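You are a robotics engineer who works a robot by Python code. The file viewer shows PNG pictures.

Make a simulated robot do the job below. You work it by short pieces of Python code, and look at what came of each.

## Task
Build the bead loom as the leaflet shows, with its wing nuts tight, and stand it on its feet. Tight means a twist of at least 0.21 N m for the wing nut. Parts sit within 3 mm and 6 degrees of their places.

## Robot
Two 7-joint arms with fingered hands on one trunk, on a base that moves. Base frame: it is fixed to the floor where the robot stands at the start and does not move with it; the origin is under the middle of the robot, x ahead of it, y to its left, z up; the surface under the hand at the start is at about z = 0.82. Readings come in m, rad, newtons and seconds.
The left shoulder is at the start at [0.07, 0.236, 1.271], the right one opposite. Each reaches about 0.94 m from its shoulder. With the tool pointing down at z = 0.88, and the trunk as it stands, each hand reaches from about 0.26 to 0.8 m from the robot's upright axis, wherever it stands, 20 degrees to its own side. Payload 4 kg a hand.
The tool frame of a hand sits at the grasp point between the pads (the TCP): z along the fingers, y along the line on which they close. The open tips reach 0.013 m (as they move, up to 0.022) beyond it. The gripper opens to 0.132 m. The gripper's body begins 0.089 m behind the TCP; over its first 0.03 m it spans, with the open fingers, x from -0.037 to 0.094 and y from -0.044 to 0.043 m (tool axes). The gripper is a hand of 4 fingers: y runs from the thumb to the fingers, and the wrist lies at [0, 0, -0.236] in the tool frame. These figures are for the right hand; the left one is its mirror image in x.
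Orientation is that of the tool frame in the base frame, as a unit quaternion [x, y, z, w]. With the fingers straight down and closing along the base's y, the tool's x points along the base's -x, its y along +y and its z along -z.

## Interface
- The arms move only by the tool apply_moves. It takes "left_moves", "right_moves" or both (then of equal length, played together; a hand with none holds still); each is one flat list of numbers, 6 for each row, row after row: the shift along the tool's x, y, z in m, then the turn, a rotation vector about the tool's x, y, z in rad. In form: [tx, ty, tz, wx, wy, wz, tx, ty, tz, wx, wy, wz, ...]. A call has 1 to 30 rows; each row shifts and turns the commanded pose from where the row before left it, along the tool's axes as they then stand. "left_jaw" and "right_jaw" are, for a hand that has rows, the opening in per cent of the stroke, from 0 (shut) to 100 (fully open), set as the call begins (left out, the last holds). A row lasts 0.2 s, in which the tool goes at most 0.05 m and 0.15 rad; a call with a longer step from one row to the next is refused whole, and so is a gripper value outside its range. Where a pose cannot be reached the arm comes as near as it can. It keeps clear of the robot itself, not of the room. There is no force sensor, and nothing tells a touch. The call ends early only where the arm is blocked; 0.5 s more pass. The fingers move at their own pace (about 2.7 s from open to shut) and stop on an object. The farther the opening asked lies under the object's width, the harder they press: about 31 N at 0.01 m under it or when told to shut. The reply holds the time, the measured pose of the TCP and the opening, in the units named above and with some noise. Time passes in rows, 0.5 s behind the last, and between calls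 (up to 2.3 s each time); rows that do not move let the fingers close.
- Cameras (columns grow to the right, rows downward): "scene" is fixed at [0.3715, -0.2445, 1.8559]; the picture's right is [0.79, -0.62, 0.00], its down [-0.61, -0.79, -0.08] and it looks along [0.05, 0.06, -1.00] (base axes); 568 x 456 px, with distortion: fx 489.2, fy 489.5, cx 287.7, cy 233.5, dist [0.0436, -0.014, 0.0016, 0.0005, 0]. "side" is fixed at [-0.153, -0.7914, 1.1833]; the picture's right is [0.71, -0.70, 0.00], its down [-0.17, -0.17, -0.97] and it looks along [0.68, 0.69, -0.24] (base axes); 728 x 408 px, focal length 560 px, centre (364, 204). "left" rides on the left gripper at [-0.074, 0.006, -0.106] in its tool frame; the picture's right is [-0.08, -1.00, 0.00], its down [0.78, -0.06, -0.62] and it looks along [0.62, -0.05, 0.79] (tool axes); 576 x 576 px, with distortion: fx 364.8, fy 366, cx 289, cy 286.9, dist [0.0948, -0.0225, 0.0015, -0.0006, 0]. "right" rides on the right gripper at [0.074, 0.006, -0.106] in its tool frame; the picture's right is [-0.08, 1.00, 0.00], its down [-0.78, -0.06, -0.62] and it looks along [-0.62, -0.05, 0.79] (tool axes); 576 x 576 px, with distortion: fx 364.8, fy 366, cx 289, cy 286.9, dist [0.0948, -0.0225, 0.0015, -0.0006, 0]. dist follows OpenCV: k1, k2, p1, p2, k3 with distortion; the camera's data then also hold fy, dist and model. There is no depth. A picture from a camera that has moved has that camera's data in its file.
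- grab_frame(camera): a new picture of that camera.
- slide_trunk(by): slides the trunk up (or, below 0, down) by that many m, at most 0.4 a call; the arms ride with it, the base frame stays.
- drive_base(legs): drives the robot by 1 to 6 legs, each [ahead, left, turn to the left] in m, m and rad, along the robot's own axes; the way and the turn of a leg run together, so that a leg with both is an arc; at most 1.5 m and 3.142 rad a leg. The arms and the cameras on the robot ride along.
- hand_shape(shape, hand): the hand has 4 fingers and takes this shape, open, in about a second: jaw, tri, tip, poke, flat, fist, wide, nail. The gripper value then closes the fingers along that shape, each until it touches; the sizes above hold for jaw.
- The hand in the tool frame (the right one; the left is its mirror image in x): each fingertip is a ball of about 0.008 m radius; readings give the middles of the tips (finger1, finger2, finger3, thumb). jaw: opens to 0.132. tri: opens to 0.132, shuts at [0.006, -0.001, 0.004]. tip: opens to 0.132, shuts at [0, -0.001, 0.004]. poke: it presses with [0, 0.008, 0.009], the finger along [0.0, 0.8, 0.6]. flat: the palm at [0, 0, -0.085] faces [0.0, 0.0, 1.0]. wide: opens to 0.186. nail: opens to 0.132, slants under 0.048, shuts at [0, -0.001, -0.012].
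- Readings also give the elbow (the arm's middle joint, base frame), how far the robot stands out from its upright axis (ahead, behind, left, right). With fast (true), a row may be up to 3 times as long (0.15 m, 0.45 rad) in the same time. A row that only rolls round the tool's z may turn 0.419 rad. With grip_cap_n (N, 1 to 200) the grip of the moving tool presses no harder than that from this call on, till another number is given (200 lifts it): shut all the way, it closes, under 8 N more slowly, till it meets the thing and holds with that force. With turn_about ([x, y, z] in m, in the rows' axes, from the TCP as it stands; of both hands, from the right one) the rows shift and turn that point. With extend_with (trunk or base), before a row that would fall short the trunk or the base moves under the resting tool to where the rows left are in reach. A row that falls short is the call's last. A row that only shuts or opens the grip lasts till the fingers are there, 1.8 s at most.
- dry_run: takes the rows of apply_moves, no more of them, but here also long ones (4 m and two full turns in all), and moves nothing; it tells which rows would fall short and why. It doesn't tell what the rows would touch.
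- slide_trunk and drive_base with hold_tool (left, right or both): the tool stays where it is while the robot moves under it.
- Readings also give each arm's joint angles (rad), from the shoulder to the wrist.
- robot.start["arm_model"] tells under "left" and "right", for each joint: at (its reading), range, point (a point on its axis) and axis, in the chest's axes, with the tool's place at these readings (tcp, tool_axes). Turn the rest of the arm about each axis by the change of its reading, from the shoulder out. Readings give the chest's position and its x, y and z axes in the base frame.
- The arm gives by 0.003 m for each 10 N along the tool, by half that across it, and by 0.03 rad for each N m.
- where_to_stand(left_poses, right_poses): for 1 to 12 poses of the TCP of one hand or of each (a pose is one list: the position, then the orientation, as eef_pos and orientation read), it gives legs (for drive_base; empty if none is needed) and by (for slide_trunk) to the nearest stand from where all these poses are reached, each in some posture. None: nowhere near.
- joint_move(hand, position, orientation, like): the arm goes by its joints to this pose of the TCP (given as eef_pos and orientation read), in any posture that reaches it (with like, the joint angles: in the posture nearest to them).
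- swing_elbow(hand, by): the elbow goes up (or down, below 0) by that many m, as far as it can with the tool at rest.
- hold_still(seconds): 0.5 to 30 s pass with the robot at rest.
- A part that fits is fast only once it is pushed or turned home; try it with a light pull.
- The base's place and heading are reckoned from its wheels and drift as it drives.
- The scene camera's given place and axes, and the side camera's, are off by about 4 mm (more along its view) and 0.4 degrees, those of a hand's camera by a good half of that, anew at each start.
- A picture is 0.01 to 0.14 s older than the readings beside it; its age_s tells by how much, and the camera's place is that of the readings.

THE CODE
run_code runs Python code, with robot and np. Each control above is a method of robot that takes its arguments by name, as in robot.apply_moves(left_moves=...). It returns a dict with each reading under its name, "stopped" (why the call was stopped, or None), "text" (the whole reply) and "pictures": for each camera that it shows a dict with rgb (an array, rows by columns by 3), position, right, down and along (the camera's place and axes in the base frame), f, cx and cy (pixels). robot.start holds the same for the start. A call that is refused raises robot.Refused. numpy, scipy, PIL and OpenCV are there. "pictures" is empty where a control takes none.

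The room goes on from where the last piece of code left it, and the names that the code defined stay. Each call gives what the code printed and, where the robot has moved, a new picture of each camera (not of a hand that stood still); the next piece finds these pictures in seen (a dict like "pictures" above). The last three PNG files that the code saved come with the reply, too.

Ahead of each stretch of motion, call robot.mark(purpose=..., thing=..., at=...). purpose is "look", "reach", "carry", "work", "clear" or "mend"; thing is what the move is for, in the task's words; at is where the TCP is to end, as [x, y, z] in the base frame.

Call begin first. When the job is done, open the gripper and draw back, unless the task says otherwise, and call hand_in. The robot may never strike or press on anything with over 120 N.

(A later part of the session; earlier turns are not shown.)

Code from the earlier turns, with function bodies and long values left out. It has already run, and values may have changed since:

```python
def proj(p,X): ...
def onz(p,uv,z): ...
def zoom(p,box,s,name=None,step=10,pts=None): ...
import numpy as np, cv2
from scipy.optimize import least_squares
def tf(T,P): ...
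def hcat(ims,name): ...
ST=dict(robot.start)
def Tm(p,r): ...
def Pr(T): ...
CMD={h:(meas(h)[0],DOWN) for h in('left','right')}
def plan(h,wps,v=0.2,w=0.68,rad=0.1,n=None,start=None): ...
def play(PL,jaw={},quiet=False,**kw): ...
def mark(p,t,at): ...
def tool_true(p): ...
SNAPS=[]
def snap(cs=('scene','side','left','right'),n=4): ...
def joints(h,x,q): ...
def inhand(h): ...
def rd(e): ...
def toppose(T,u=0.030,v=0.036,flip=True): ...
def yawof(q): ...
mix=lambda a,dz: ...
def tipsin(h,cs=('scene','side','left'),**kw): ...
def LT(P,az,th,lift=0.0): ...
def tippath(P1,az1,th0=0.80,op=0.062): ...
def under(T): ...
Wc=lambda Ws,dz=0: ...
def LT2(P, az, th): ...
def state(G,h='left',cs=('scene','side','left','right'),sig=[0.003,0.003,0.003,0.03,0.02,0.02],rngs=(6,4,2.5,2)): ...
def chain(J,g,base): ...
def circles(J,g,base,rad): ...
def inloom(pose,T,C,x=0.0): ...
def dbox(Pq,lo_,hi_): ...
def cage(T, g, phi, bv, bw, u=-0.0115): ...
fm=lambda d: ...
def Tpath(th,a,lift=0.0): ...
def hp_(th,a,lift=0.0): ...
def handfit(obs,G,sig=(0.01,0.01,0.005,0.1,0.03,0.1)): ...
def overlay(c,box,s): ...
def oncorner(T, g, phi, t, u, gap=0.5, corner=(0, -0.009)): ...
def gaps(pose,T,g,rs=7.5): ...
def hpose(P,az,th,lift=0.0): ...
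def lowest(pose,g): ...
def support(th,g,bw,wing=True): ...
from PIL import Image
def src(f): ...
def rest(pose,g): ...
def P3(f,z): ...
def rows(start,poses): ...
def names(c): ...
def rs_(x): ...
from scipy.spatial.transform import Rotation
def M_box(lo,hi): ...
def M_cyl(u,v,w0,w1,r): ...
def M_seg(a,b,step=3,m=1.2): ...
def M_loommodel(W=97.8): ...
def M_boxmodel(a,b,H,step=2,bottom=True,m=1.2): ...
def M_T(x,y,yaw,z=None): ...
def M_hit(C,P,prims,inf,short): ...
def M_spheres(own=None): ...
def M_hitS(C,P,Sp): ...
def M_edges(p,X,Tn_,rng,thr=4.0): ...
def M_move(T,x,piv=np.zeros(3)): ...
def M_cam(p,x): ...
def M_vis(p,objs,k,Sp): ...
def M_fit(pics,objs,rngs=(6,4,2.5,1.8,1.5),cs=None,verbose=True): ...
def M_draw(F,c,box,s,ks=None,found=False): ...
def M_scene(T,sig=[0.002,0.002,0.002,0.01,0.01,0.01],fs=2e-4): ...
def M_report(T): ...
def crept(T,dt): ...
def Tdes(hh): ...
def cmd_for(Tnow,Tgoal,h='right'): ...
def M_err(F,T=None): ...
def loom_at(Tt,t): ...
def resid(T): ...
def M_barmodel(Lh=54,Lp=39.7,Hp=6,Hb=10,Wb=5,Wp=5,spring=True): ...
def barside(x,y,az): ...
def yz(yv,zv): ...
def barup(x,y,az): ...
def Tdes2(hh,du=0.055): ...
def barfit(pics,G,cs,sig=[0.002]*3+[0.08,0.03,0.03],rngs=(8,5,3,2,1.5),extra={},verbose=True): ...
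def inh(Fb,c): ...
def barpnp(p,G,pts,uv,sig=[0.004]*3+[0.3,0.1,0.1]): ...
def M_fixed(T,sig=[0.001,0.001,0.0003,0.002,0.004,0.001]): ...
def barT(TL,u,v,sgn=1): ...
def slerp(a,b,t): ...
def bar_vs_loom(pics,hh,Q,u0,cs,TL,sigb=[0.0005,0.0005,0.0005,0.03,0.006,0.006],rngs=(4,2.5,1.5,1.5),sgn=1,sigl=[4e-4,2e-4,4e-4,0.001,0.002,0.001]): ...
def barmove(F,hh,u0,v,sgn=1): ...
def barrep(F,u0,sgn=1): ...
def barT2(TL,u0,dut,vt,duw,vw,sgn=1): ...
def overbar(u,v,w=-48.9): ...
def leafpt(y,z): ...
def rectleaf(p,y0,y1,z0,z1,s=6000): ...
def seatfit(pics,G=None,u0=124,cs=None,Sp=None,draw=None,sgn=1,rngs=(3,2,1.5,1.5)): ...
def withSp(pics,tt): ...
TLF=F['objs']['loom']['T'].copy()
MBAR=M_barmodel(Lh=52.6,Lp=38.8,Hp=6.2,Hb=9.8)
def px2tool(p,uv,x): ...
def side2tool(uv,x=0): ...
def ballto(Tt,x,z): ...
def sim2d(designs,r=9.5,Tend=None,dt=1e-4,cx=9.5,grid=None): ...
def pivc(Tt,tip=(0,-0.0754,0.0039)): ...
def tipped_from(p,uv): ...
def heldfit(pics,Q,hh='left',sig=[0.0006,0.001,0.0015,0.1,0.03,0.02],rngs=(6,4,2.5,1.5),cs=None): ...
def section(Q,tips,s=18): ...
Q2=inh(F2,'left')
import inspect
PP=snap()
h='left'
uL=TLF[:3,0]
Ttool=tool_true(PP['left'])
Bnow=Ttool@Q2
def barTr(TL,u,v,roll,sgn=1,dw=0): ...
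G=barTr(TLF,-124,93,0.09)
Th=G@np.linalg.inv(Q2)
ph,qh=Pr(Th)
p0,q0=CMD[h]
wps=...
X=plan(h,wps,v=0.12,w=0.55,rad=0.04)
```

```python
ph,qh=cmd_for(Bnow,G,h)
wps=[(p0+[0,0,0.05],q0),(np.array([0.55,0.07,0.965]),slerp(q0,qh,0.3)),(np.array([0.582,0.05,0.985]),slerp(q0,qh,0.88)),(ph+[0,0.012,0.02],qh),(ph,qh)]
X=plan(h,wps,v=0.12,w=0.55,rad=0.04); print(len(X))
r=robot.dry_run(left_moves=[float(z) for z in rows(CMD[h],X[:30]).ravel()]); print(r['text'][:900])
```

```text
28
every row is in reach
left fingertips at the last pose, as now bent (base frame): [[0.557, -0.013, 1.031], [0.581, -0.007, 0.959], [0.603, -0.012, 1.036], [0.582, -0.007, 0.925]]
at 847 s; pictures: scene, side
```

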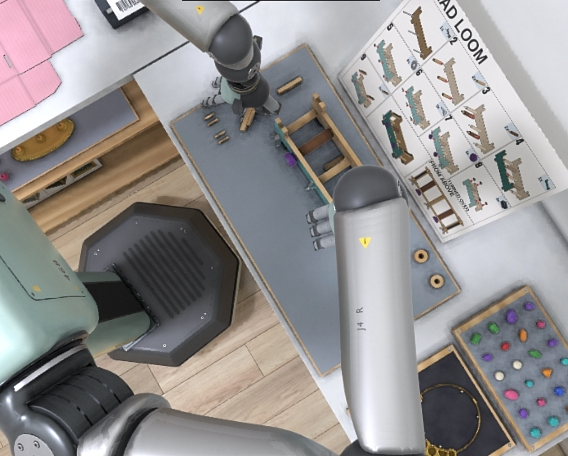

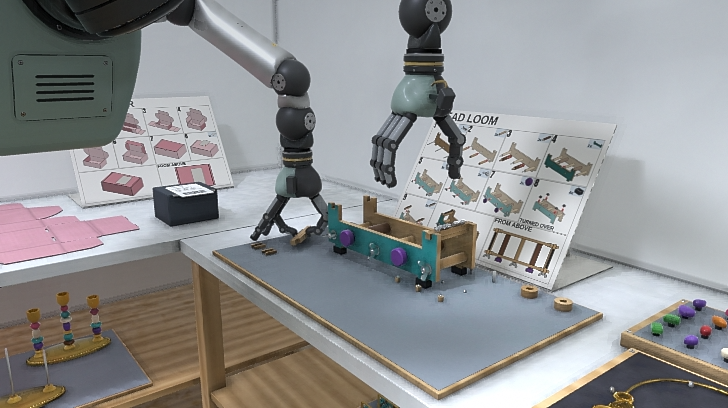

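```python
mark('carry','spring bar',ph)
r=play({h:X})
PA=snap()
Image.fromarray(PA['left']['rgb']).save('/tmp/a.png')
Image.fromarray(zoom(PA['side'],(220,130,420,280),5)).save('/tmp/b.png')
Image.fromarray(zoom(PA['scene'],(200,20,380,180),5)).save('/tmp/c.png')
print({k:v for k,v in r.items() if k.startswith('left') and 'allow' not in k} if isinstance(r,dict) else r)
```

```text
t 854.1 rows 28
left pos [ 0.5816 -0.0198  0.9441] err mm [1.  1.8 1.2] rot err mrad [-1.1 -6.3  2.5] open 0.0089 j [ 0.82  0.34 -0.8   0.84 -1.27  0.83  0.02]
{'left_eef_pos': [0.5816, -0.0198, 0.9441], 'left_orientation': [0.688, -0.031, -0.023, 0.725], 'left_opening': 0.0089, 'left_shape': 'nail', 'left_fingertips': [[-0.0228, 0.1006, -0.0107], [-0.0002, 0.0118, -0.0113], [0.024, 0.1024, -0.0119], [-0.0006, -0.0139, -0.0132]], 'left_joint angles': [0.822, 0.337, -0.796, 0.84, -1.271, 0.827, 0.024], 'left_elbow': [0.3308, 0.3316, 1.0617]}
at 854 s; pictures: scene, left, side, a.png, b.png, c.png
```

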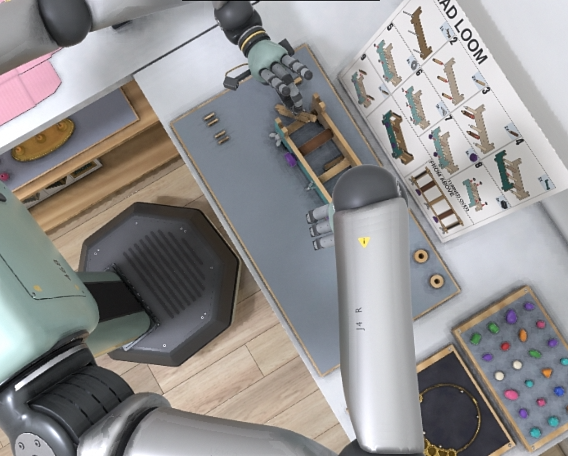

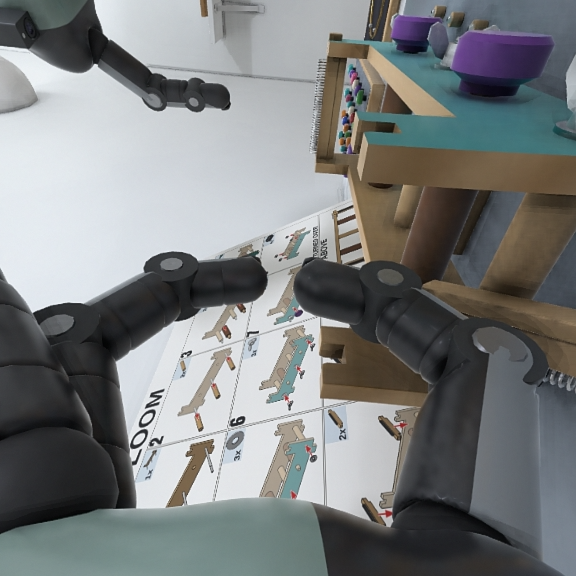

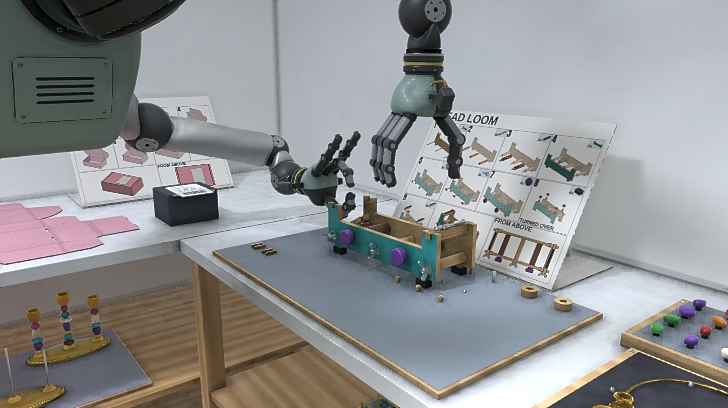

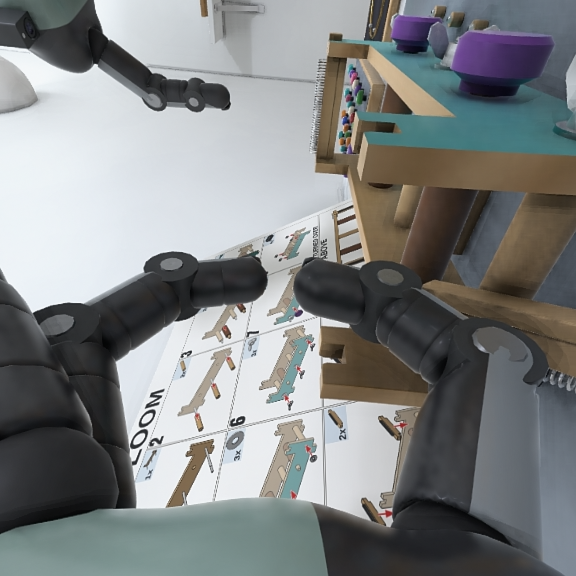

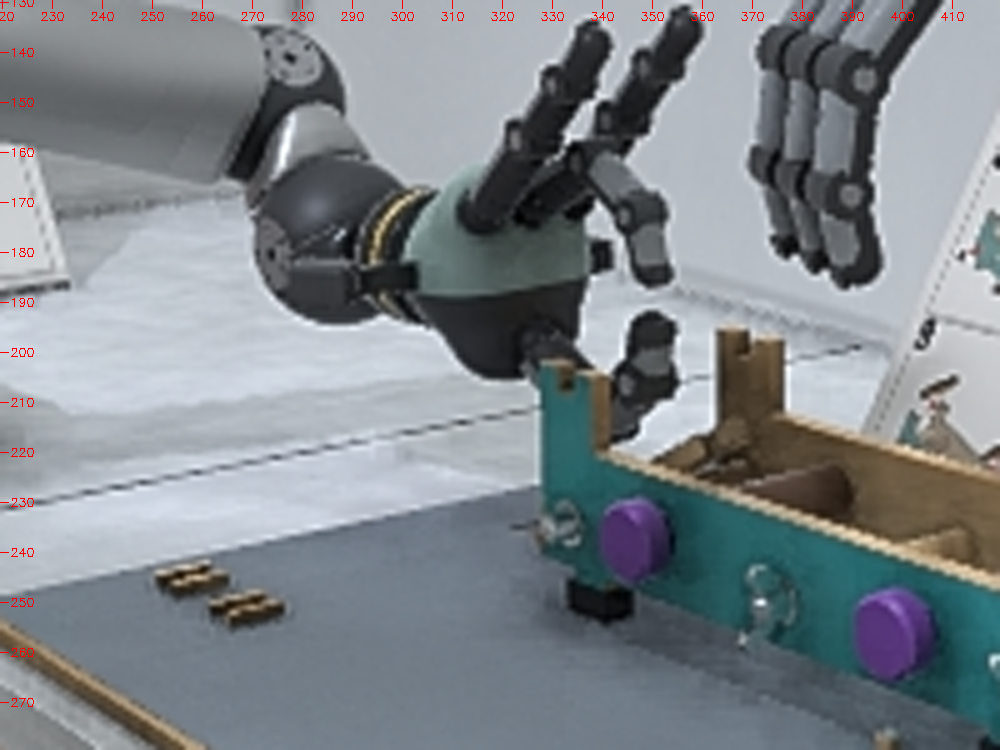

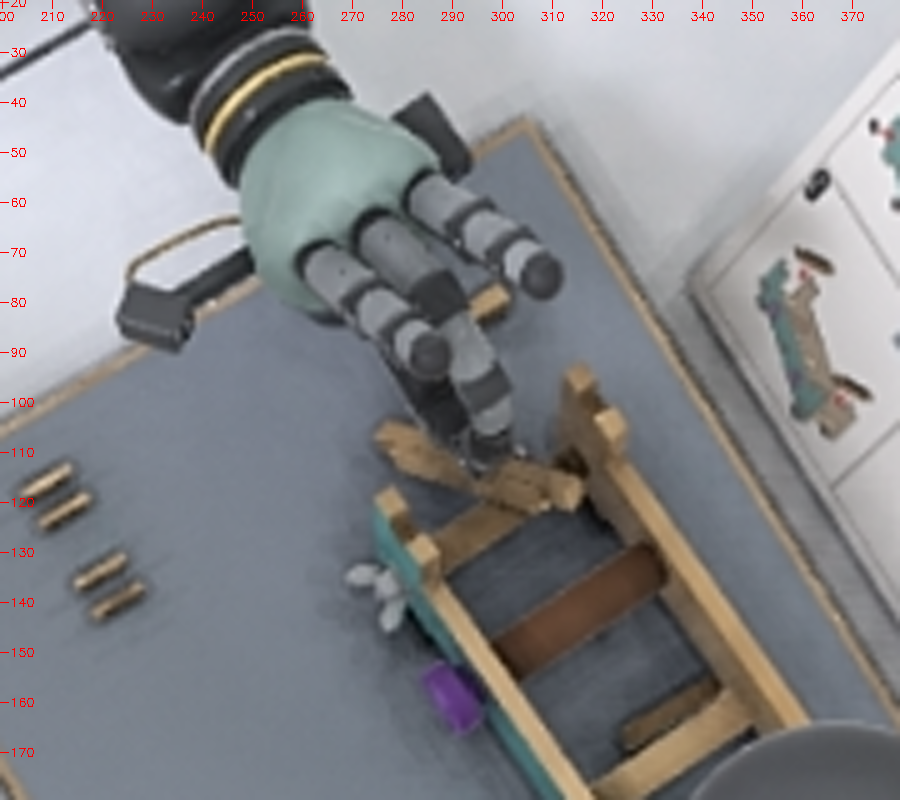

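```python
PB=snap(n=8)
Image.fromarray(zoom(PB['left'],(376,180,576,460),4)).save('/tmp/a.png')
Image.fromarray(zoom(PB['scene'],(262,88,332,148),14)).save('/tmp/b.png')
Image.fromarray(zoom(PB['right'],(270,320,450,460),6)).save('/tmp/c.png')
```

```text
at 854 s; pictures: a.png, b.png, c.png
```

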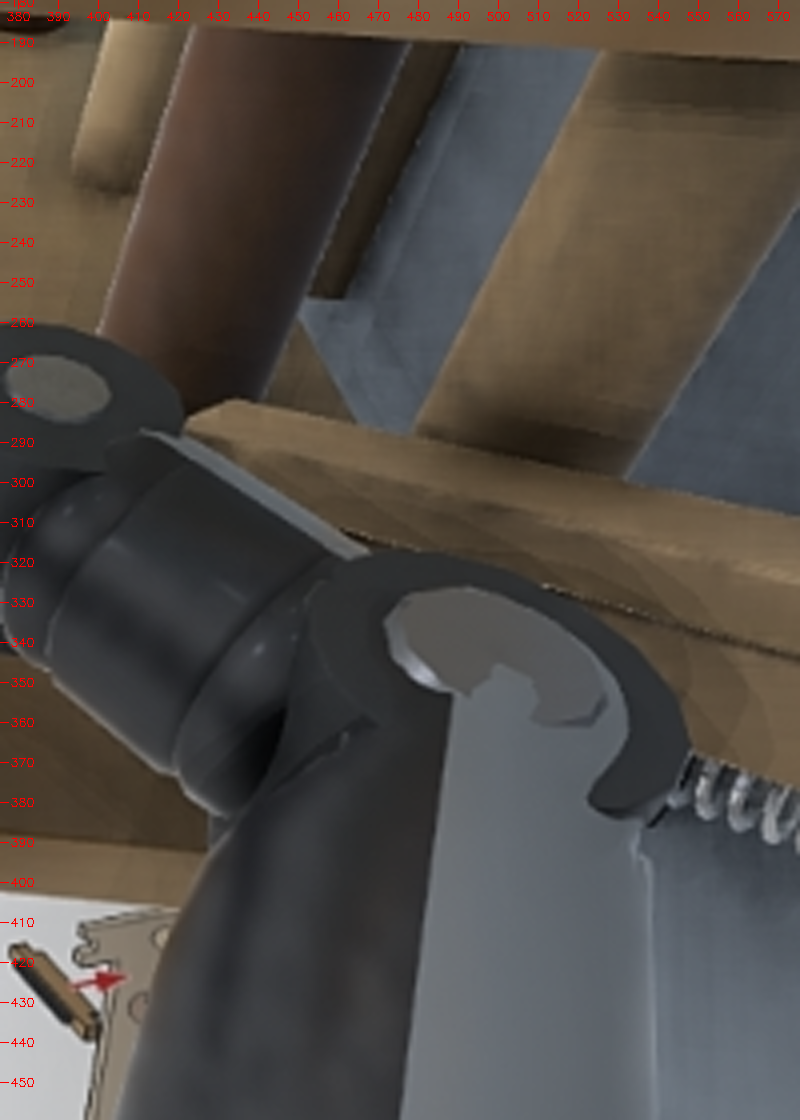

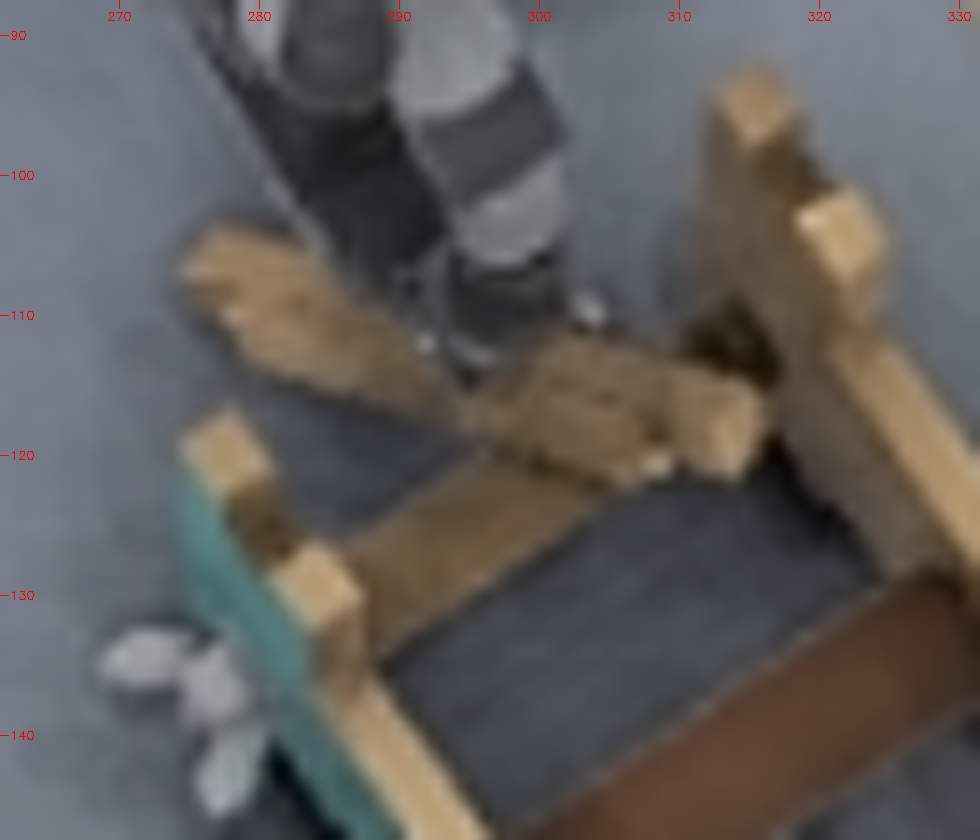

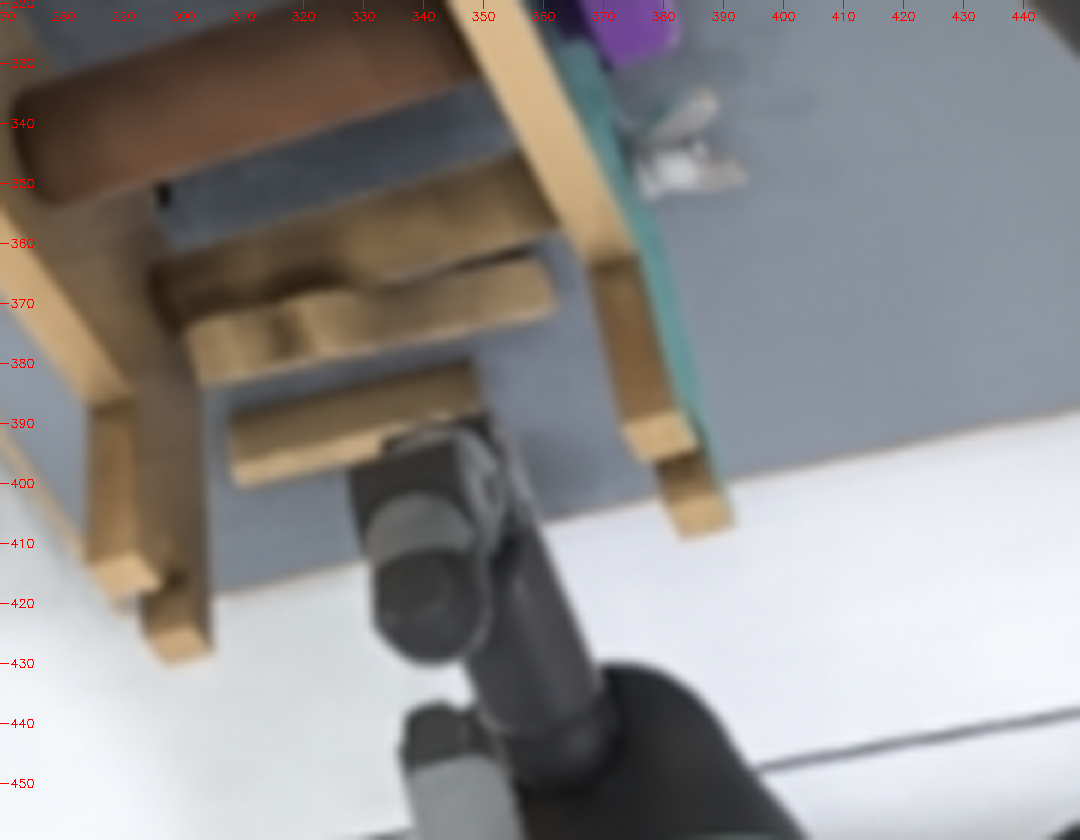

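```python
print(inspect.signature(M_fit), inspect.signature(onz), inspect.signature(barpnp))
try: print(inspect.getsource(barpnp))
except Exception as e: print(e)
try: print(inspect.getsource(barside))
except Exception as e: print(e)
a=onz(PB['scene'],(276.5,106),0.838); b=onz(PB['scene'],(314,118),0.885); print(a,b,np.linalg.norm(a-b))
x=(b-a)/np.linalg.norm(b-a); z=np.cross([0,0,1],x); z/=np.linalg.norm(z); 
Bg=np.eye(4); Bg[:3,0]=x; Bg[:3,2]=z; Bg[:3,1]=np.cross(z,x); Bg[:3,3]=(a+b)/2-z*0.005
ob=M_fixed(TLF,sig=[1e-3,3e-4,1e-3,0.002,0.005,0.002]); ob['bar']=dict(T=Bg,m=MBAR,nofit=True,small=True)
F1=M_fit(PB,ob,rngs=(7,4,2.5,1.5))
print(np.round(np.linalg.inv(TLF)@F1['objs']['loom']['T'],4))
hcat([M_draw(F1,'scene',(262,88,332,148),10),M_draw(F1,'right',(270,320,400,440),5)],'/tmp/a.png')
Image.fromarray(M_draw(F1,'left',(300,20,576,460),2.5)).save('/tmp/b.png')
Image.fromarray(M_draw(F1,'side',(310,185,400,260),10)).save('/tmp/c.png')
```

```text
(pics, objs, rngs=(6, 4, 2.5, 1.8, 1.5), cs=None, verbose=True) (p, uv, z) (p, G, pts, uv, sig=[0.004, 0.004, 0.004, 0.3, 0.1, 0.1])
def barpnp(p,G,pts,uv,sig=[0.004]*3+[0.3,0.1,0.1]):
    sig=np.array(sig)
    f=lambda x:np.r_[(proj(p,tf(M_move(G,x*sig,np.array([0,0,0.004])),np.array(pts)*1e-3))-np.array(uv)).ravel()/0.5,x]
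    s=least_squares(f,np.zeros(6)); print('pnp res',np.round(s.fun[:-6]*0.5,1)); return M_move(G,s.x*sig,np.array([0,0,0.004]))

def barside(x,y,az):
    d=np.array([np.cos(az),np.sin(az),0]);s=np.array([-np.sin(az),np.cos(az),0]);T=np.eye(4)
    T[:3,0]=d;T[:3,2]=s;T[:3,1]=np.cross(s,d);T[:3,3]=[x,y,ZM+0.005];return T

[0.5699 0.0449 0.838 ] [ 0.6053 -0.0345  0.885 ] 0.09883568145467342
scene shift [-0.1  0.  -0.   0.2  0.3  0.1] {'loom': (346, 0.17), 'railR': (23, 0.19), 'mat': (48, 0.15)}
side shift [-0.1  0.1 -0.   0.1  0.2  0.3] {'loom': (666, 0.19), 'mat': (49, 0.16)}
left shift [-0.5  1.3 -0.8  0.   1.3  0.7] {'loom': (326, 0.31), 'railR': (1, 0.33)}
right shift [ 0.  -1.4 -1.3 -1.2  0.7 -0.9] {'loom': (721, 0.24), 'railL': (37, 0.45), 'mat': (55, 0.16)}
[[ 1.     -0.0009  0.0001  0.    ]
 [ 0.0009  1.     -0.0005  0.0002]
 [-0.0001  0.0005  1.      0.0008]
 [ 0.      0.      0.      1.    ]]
at 854 s; pictures: a.png, b.png, c.png
```

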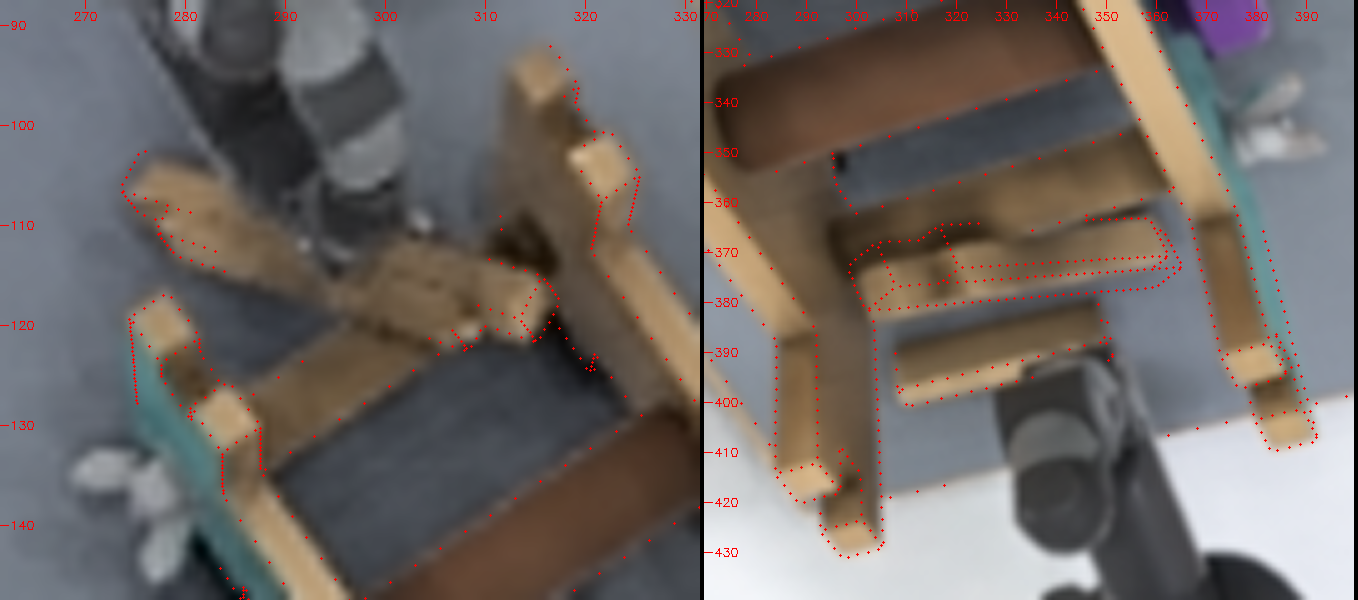

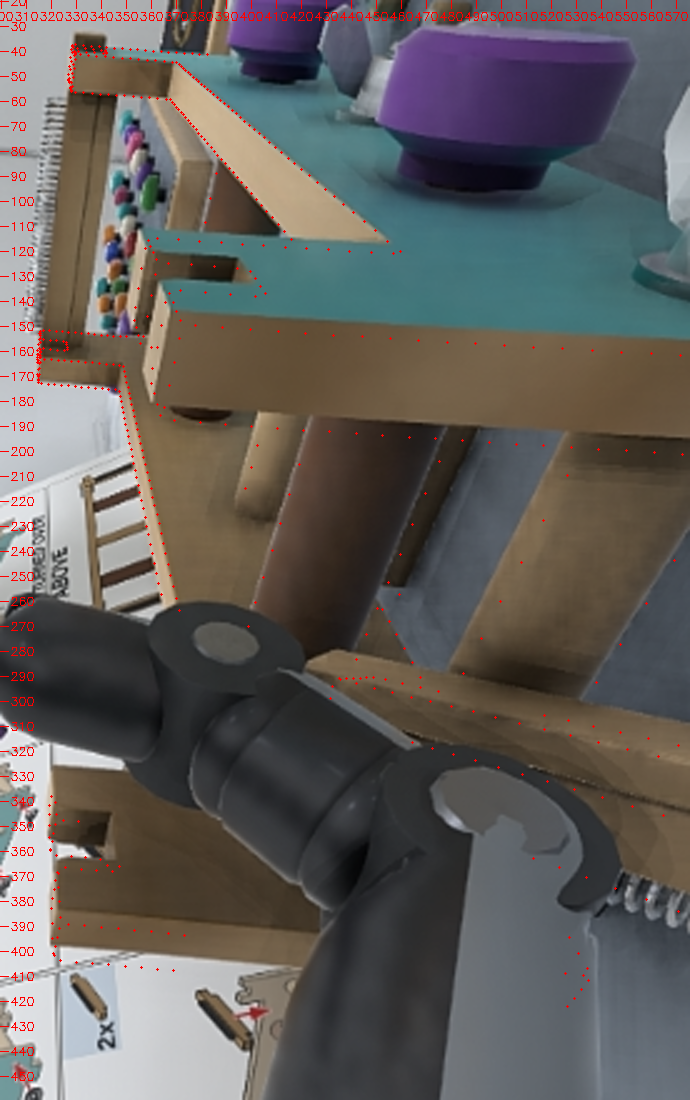

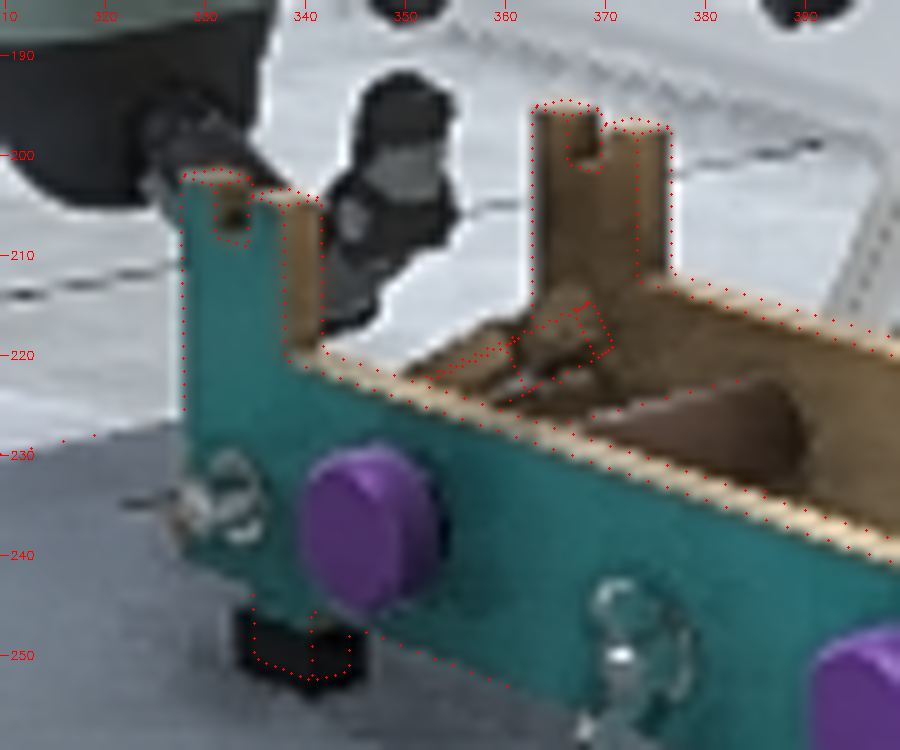

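```python
Image.fromarray(zoom(PB['left'],(330,90,450,210),8)).save('/tmp/a.png')
Image.fromarray(zoom(PB['left'],(300,300,420,420),8)).save('/tmp/b.png')
for nm,pt in dict(tealOuterTop=(-140,78,0),tealInnerTop=(-140,78,-9),tealIn=(-108,78,0),tealIn48=(-108,48,0),woodInnerTop=(-140,78,-88.8),woodOuterTop=(-140,78,-97.8),woodIn=(-108,78,-88.8)).items():
    print(nm,np.round(proj(F1['C']['left'],tf(TLF,np.array([pt])*1e-3)),1))
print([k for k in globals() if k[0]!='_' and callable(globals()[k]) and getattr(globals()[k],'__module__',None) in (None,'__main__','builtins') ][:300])
```

```text
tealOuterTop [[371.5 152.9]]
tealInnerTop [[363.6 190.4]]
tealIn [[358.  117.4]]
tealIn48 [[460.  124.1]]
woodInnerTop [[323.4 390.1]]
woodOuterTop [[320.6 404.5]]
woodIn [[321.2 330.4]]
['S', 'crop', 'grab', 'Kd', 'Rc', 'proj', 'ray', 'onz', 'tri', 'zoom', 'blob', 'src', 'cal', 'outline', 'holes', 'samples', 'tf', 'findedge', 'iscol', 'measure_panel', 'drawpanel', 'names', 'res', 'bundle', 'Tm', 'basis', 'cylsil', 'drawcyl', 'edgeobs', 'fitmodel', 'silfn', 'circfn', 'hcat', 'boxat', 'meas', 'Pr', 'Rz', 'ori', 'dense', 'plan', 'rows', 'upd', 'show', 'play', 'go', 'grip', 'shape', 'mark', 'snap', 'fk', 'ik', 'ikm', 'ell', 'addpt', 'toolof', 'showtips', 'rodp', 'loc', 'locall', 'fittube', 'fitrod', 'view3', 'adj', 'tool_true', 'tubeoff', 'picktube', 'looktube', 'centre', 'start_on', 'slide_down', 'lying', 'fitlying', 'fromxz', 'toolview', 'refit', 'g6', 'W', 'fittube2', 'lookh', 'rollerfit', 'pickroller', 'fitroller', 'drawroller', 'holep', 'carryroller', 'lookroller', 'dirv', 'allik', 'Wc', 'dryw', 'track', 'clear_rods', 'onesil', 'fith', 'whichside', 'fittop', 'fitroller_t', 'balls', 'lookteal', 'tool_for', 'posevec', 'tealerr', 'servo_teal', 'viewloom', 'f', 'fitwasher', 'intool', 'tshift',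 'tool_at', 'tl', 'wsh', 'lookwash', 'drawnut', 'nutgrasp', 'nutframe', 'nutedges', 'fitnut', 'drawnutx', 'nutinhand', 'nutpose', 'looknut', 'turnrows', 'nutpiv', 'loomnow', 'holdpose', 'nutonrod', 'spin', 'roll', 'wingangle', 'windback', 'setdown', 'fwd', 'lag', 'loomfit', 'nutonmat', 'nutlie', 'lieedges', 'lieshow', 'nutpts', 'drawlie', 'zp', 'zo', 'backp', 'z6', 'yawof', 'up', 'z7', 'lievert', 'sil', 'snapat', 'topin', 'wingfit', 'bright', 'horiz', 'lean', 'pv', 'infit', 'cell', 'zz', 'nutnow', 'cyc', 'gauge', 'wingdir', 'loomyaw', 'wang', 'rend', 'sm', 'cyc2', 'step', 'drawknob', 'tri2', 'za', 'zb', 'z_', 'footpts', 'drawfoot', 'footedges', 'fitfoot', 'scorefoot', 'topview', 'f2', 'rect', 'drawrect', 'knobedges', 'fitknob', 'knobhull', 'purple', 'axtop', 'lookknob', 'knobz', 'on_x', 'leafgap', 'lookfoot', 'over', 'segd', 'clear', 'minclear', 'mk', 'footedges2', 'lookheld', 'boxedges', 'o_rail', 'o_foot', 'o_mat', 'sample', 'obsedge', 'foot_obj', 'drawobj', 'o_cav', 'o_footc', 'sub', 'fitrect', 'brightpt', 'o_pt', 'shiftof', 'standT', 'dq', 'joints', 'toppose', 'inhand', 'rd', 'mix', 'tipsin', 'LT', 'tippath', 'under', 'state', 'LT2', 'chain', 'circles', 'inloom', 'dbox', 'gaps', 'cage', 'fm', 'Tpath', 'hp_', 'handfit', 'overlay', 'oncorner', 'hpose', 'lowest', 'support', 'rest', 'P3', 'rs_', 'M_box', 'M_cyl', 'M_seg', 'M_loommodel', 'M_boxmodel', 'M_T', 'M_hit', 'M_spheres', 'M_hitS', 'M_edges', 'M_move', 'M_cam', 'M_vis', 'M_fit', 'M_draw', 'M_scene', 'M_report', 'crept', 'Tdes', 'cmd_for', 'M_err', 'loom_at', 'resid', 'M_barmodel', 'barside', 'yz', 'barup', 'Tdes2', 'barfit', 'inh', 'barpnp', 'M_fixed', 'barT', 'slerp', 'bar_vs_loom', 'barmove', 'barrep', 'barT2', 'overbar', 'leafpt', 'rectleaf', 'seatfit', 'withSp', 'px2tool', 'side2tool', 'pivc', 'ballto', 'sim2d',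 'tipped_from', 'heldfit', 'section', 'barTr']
at 854 s; pictures: a.png, b.png
```

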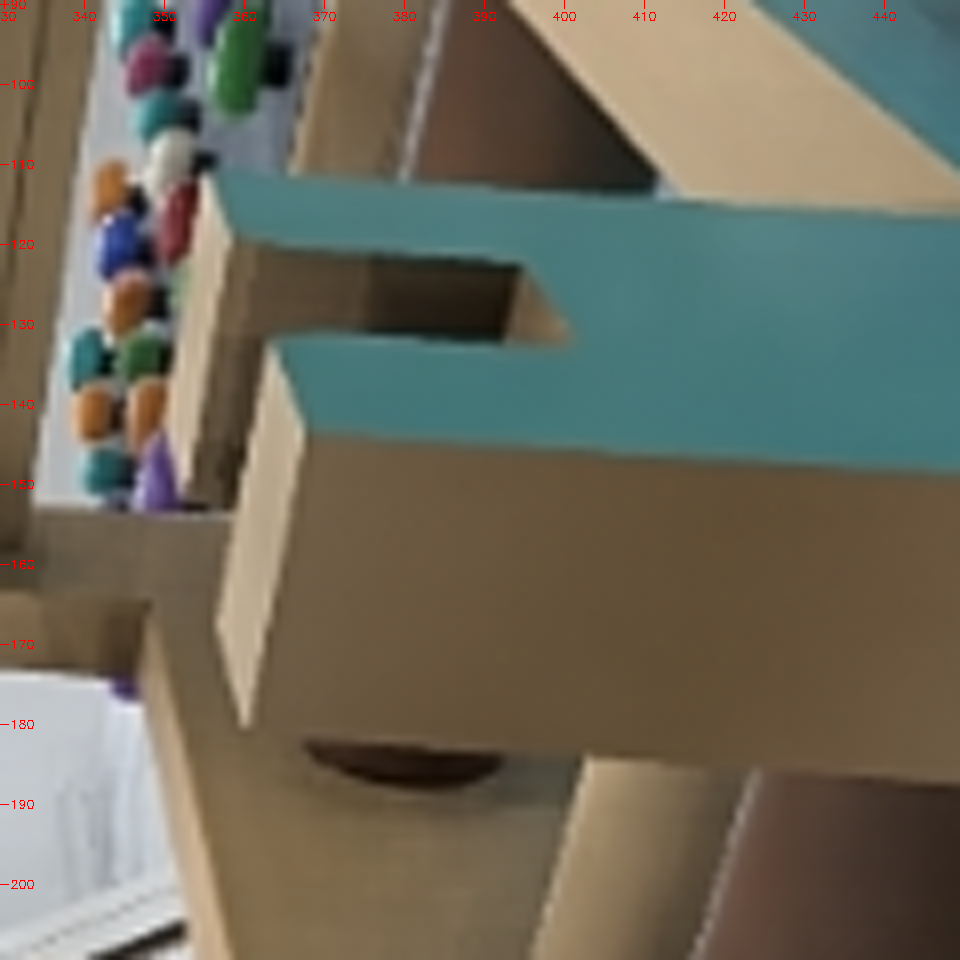

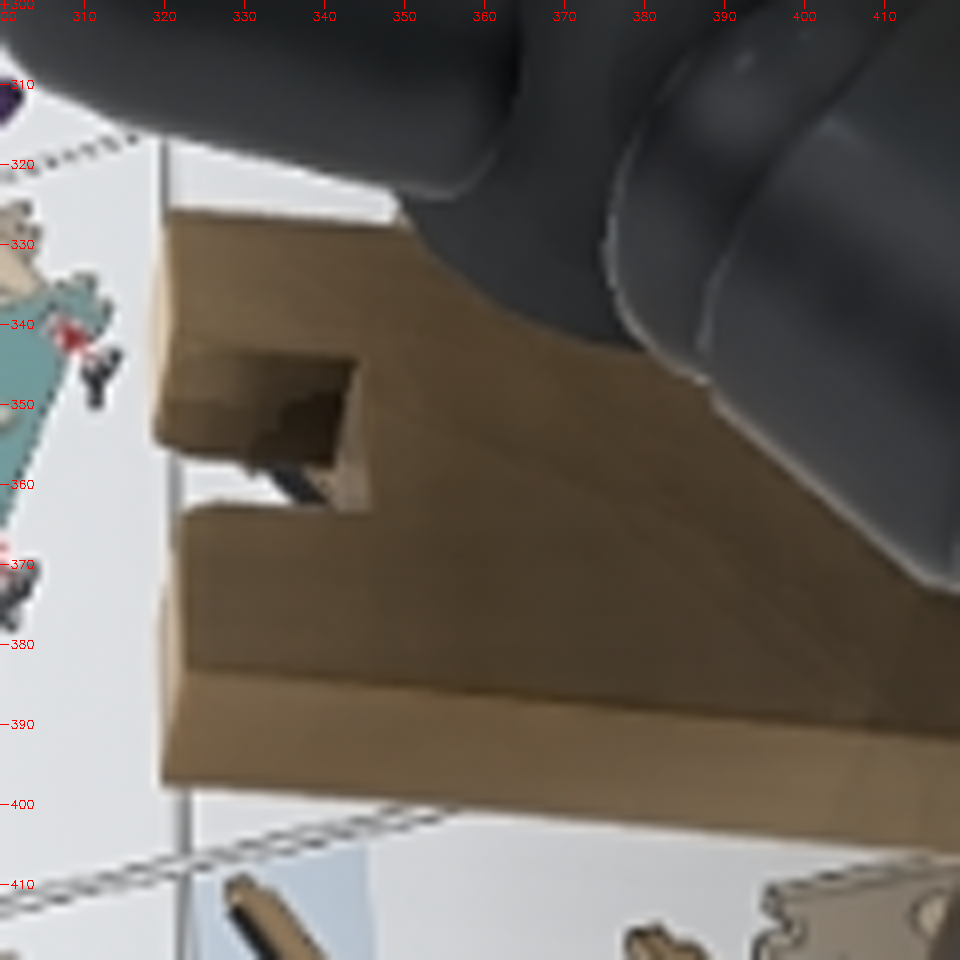

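```python
def campnp(p,pts,uv,sp=0.004,sr=0.01):
    def mk(x):
        q=dict(p); R=Rotation.from_rotvec(x[3:]*sr).as_matrix(); q['position']=np.asarray(p['position'])+x[:3]*sp
        for k in ('right','down','along'): q[k]=R@np.asarray(p[k])
        return q
    s=least_squares(lambda x:np.r_[(proj(mk(x),pts)-uv).ravel()/0.5,x],np.zeros(6)); print('res',np.round(s.fun[:-6]*0.5,1),'shift',np.round(s.x[:3]*sp*1e3,1),np.round(s.x[3:]*sr*1e3,1)); return mk(s.x)
pl=F1['C']['left']
pts=tf(TLF,np.array([(-140,78,0),(-140,78,-9),(-108,78,0),(-140,78,-88.8),(-140,78,-97.8),(-108,78,-88.8),(108,78,0),(108,78,-97.8)])*1e-3)
uv=np.array([(367.6,143.3),(360.4,180.5),(355.1,110.8),(322.9,383.3),(319.8,397.6),(320.8,325.8)]+[tuple(z) for z in proj(pl,pts[6:])-[0,1]])
pl2=campnp(pl,pts,uv)
C2=dict(F1['C']); C2['left']=pl2
ob=M_fixed(TLF,sig=[5e-4,3e-4,5e-4,0.002,0.002,0.002]); ob['bar']=dict(T=Bg,m=MBAR,nofit=True,small=True)
F1b=M_fit(C2,ob,rngs=(3,2,1.5))
print(np.round(np.linalg.inv(TLF)@F1b['objs']['loom']['T'],4))
print('true tool',tool_true(F1b['C']['left'])[:3,3],'read',ST['left_eef_pos'] if 'left_eef_pos' in ST else None)
res_=[]
for rl in (-0.9,-0.6,-0.3,0,0.3,0.6,0.9):
    G0=Bg.copy(); Rr=np.eye(4); Rr[:3,:3]=Rotation.from_rotvec([rl,0,0]).as_matrix(); Tp=np.eye(4); Tp[2,3]=0.004
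    G0=Bg@Tp@Rr@np.linalg.inv(Tp); G0[2,3]+=0.002
    ob=M_fixed(F1b['objs']['loom']['T'],sig=[2e-4]*3+[0.001]*3); ob['bar']=dict(T=G0,m=MBAR,sig=[0.003]*3+[0.2,0.06,0.06],small=True,piv=np.array([0,0,0.004]))
    Ff=M_fit(F1b['C'],ob,rngs=(5,3,2,1.5,1.5),verbose=False); T=Ff['objs']['bar']['T']; res_.append(Ff)
    print(rl,np.round(T[:3,3],4),'x',np.round(T[:3,0],3),'spring',np.round(T[:3,2],3))
```

```text
res [ 0.1 -0.2 -0.1  0.5  0.2 -0.2 -0.3 -0.   0.2  0.3 -0.1 -0.6 -0.4  0.2  0.3 -0.1] shift [ 1.9  2.4 -1.3] [-3.1 -5.2 -4.4]
scene shift [ 0.   0.   0.   0.  -0.1 -0. ] {'loom': (345, 0.18), 'railR': (23, 0.19), 'mat': (48, 0.12)}
side shift [ 0.   0.  -0.   0.   0.2 -0.1] {'loom': (665, 0.2), 'mat': (50, 0.2)}
left shift [-0.7  0.1 -0.2  0.1  1.4  1.1] {'loom': (420, 0.17), 'railR': (1, 0.12)}
right shift [ 0.2 -0.  -0.4  0.6 -0.2 -0.1] {'loom': (723, 0.24), 'railL': (36, 0.41), 'mat': (56, 0.23)}
[[ 1.     -0.0011 -0.0002 -0.0001]
 [ 0.0011  1.     -0.0006 -0.    ]
 [ 0.0002  0.0006  1.      0.0006]
 [ 0.      0.      0.      1.    ]]
true tool [ 0.5815 -0.0186  0.9425] read [0.5816, -0.0198, 0.9441]
-0.9 [0.5839 0.0068 0.8635] x [ 0.35  -0.777  0.524] spring [ 0.721 -0.134 -0.68 ]
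-0.6 [0.583  0.0029 0.863 ] x [ 0.32  -0.768  0.555] spring [ 0.932  0.152 -0.328]
-0.3 [0.5824 0.0032 0.864 ] x [ 0.326 -0.772  0.546] spring [ 0.942  0.217 -0.256]
0 [0.5826 0.0029 0.8637] x [ 0.325 -0.776  0.541] spring [ 0.946  0.256 -0.2  ]
0.3 [0.5818 0.0026 0.8628] x [ 0.349 -0.803  0.483] spring [0.84  0.496 0.218]
0.6 [0.5834 0.003  0.8599] x [ 0.343 -0.796  0.498] spring [0.532 0.602 0.596]
0.9 [0.5835 0.0024 0.8609] x [ 0.345 -0.798  0.494] spring [0.325 0.596 0.735]
at 854 s; pictures: none, as the robot has not moved
```

```python
Ff=res_[2]
ob=Ff['objs']; ob['bar']['sig']=[0.002]*3+[0.15,0.03,0.03]
Ff=M_fit(Ff['C'],ob,rngs=(3,2,1.5,1.5)); T=Ff['objs']['bar']['T']; print(np.round(T,4))
hcat([M_draw(Ff,'scene',(262,88,332,148),10),M_draw(Ff,'right',(280,340,380,410),7)],'/tmp/a.png')
Image.fromarray(M_draw(Ff,'left',(400,240,576,420),6)).save('/tmp/b.png')
Image.fromarray(M_draw(Ff,'side',(315,195,390,250),14)).save('/tmp/c.png')
Bl=np.linalg.inv(TLF)@T
cor=np.array([(x,y,z) for x in(-52.5,52.5) for y in(-5,5) for z in (0,9.8)]+[(x,y,-6.2) for x in (-38.8,38.8) for y in (-5,5)]+[(x,0,13.1) for x in (-34,34)])*1e-3
for c,a,b in zip(cor,tf(T,cor),tf(Bl,cor)): print(c*1e3,np.round(a,4),np.round(b*1e3,1))
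```

```text
scene shift [-0.  0.  0.  0.  0.  0.] {'loom': (348, 0.17), 'railR': (24, 0.2), 'mat': (48, 0.12), 'bar': (79, 0.27)}
side shift [-0.   0.  -0.   0.1  0.1  0. ] {'loom': (669, 0.2), 'mat': (49, 0.18), 'bar': (60, 0.44)}
left shift [-0.1  0.  -0.  -0.1  0.1  0.2] {'loom': (419, 0.17), 'railR': (1, 0.25), 'bar': (37, 0.23)}
right shift [-0.1  0.  -0.1  0.  -0.2  0.2] {'loom': (721, 0.23), 'railL': (37, 0.46), 'mat': (56, 0.16), 'bar': (183, 0.38)}
[[ 0.3257 -0.0787  0.9422  0.5824]
 [-0.7715 -0.5982  0.2167  0.0033]
 [ 0.5466 -0.7975 -0.2556  0.8639]
 [ 0.      0.      0.      1.    ]]
[-52.5  -5.    0. ] [0.5657 0.0468 0.8392] [-186.4   -6.2  -28.1]
[-52.5  -5.    9.8] [0.5749 0.0489 0.8367] [-189.2   -8.7  -37.1]
[-52.5   5.    0. ] [0.5649 0.0408 0.8313] [-180.4  -14.2  -27.7]
[-52.5   5.    9.8] [0.5741 0.0429 0.8287] [-183.2  -16.7  -36.8]
[52.5 -5.   0. ] [ 0.5999 -0.0342  0.8966] [-107.9   51.2  -67.7]
[52.5 -5.   9.8] [ 0.6091 -0.0321  0.8941] [-110.6   48.7  -76.8]
[52.5  5.   0. ] [ 0.5991 -0.0402  0.8886] [-101.9   43.2  -67.4]
[52.5  5.   9.8] [ 0.6083 -0.0381  0.8861] [-104.6   40.7  -76.4]
[-38.8  -5.   -6.2] [0.5643 0.0349 0.8483] [-174.4    2.9  -27.5]
[-38.8   5.   -6.2] [0.5635 0.0289 0.8403] [-168.4   -5.1  -27.1]
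[38.8 -5.  -6.2] [ 0.5896 -0.025   0.8907] [-116.4   45.3  -56.8]
[38.8  5.  -6.2] [ 0.5888 -0.031   0.8827] [-110.4   37.3  -56.5]
[-34.    0.   13.1] [0.5836 0.0324 0.842 ] [-173.3   -3.4  -47. ]
[34.   0.  13.1] [ 0.6058 -0.0201  0.8792] [-122.4   33.7  -72.7]
at 854 s; pictures: a.png, b.png, c.png
```

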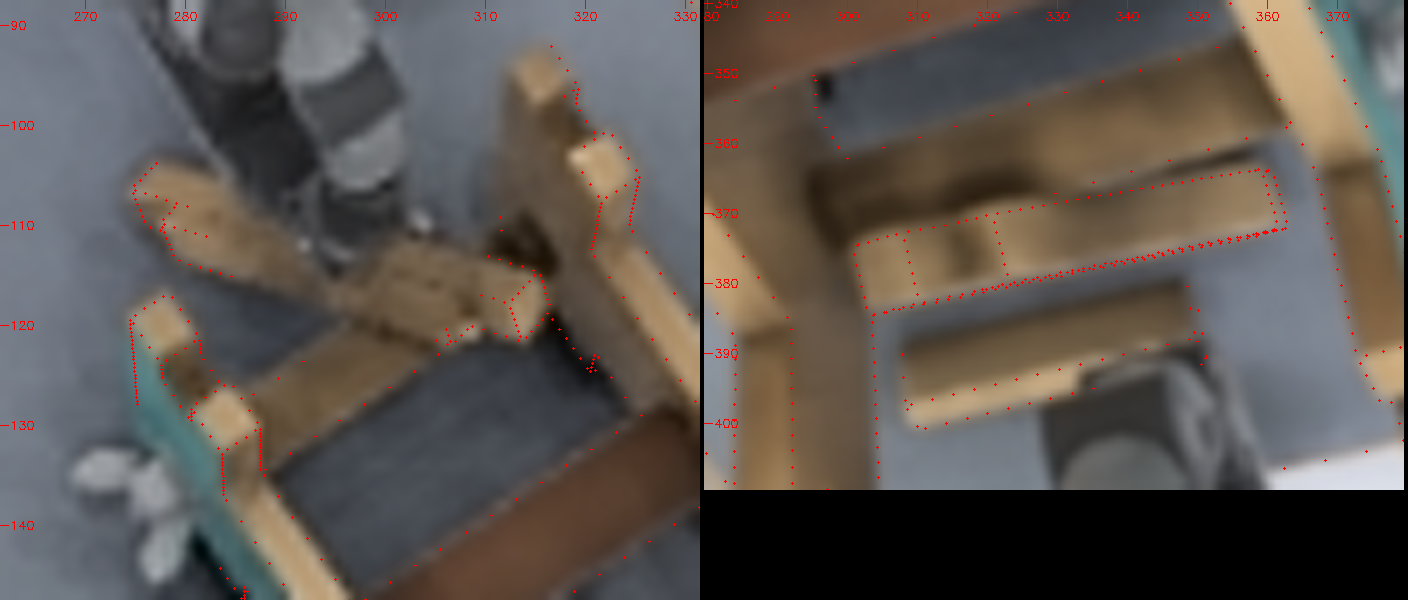

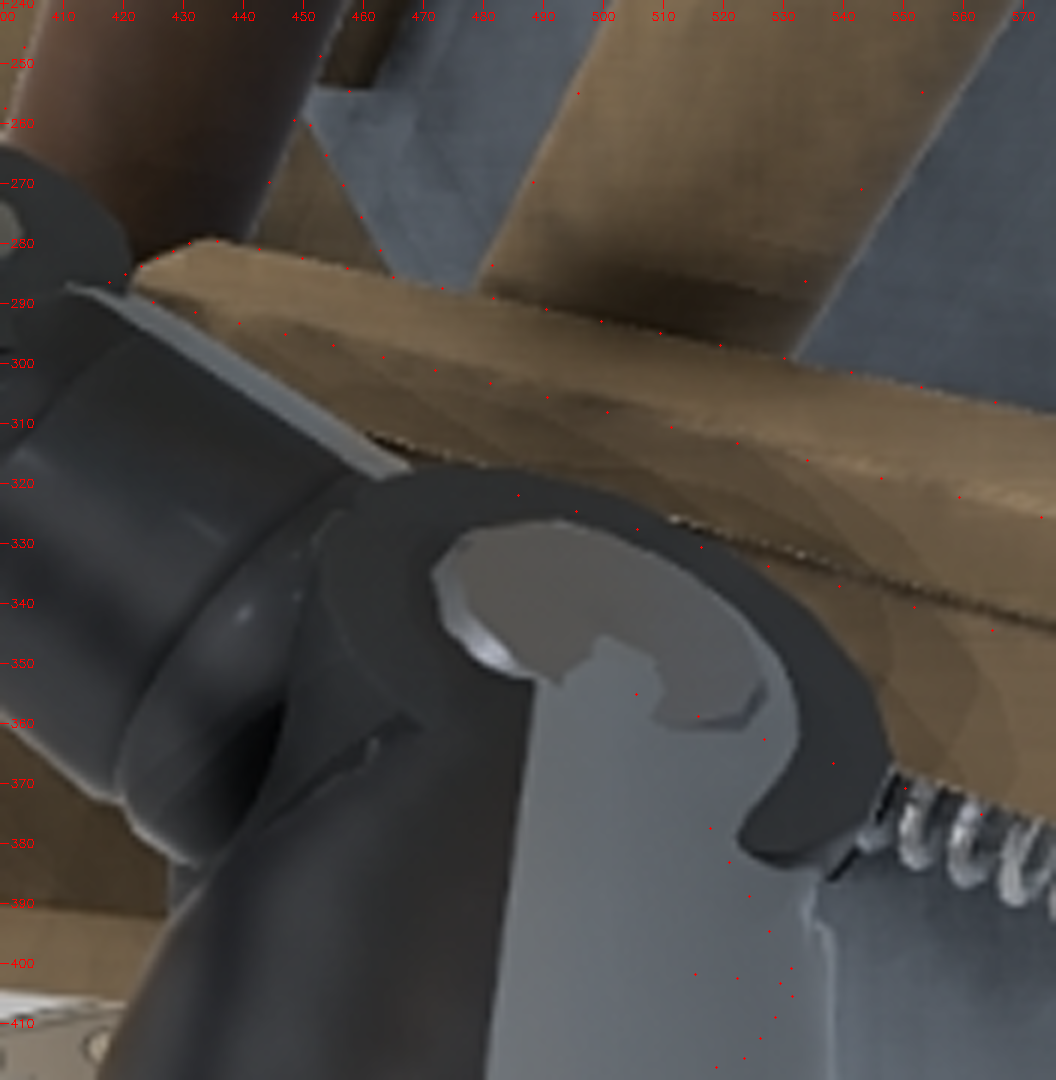

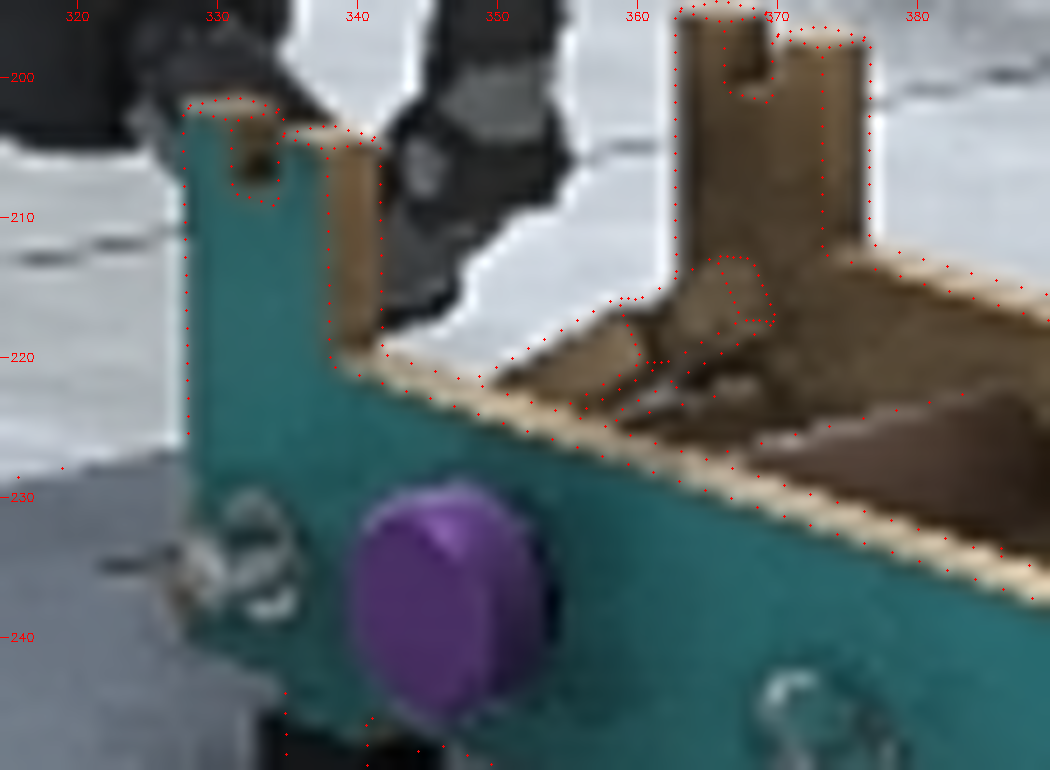

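```python
TB=Ff['objs']['bar']['T'].copy(); TL2=Ff['objs']['loom']['T'].copy(); FB=Ff
print(len(SNAPS)); print([round(s[0]) for s in SNAPS][-80:])
print(SNAPS[-1][1]['left'].keys())
```

```text
370
[704, 705, 705, 708, 710, 710, 710, 722, 724, 725, 725, 727, 727, 727, 730, 731, 733, 734, 736, 739, 739, 741, 741, 745, 745, 748, 748, 752, 752, 754, 754, 758, 758, 758, 765, 766, 767, 767, 768, 770, 772, 774, 782, 783, 787, 788, 788, 790, 791, 792, 794, 795, 799, 800, 805, 806, 808, 808, 810, 815, 818, 820, 821, 824, 828, 829, 831, 834, 836, 840, 841, 842, 844, 846, 846, 847, 847, 847, 854, 854]
dict_keys(['position', 'right', 'down', 'along', 'f', 'cx', 'cy', 'fy', 'dist', 'model', 'age_s', 'rgb', 'cam', 'st', 'raw'])
at 854 s; pictures: none, as the robot has not moved
```

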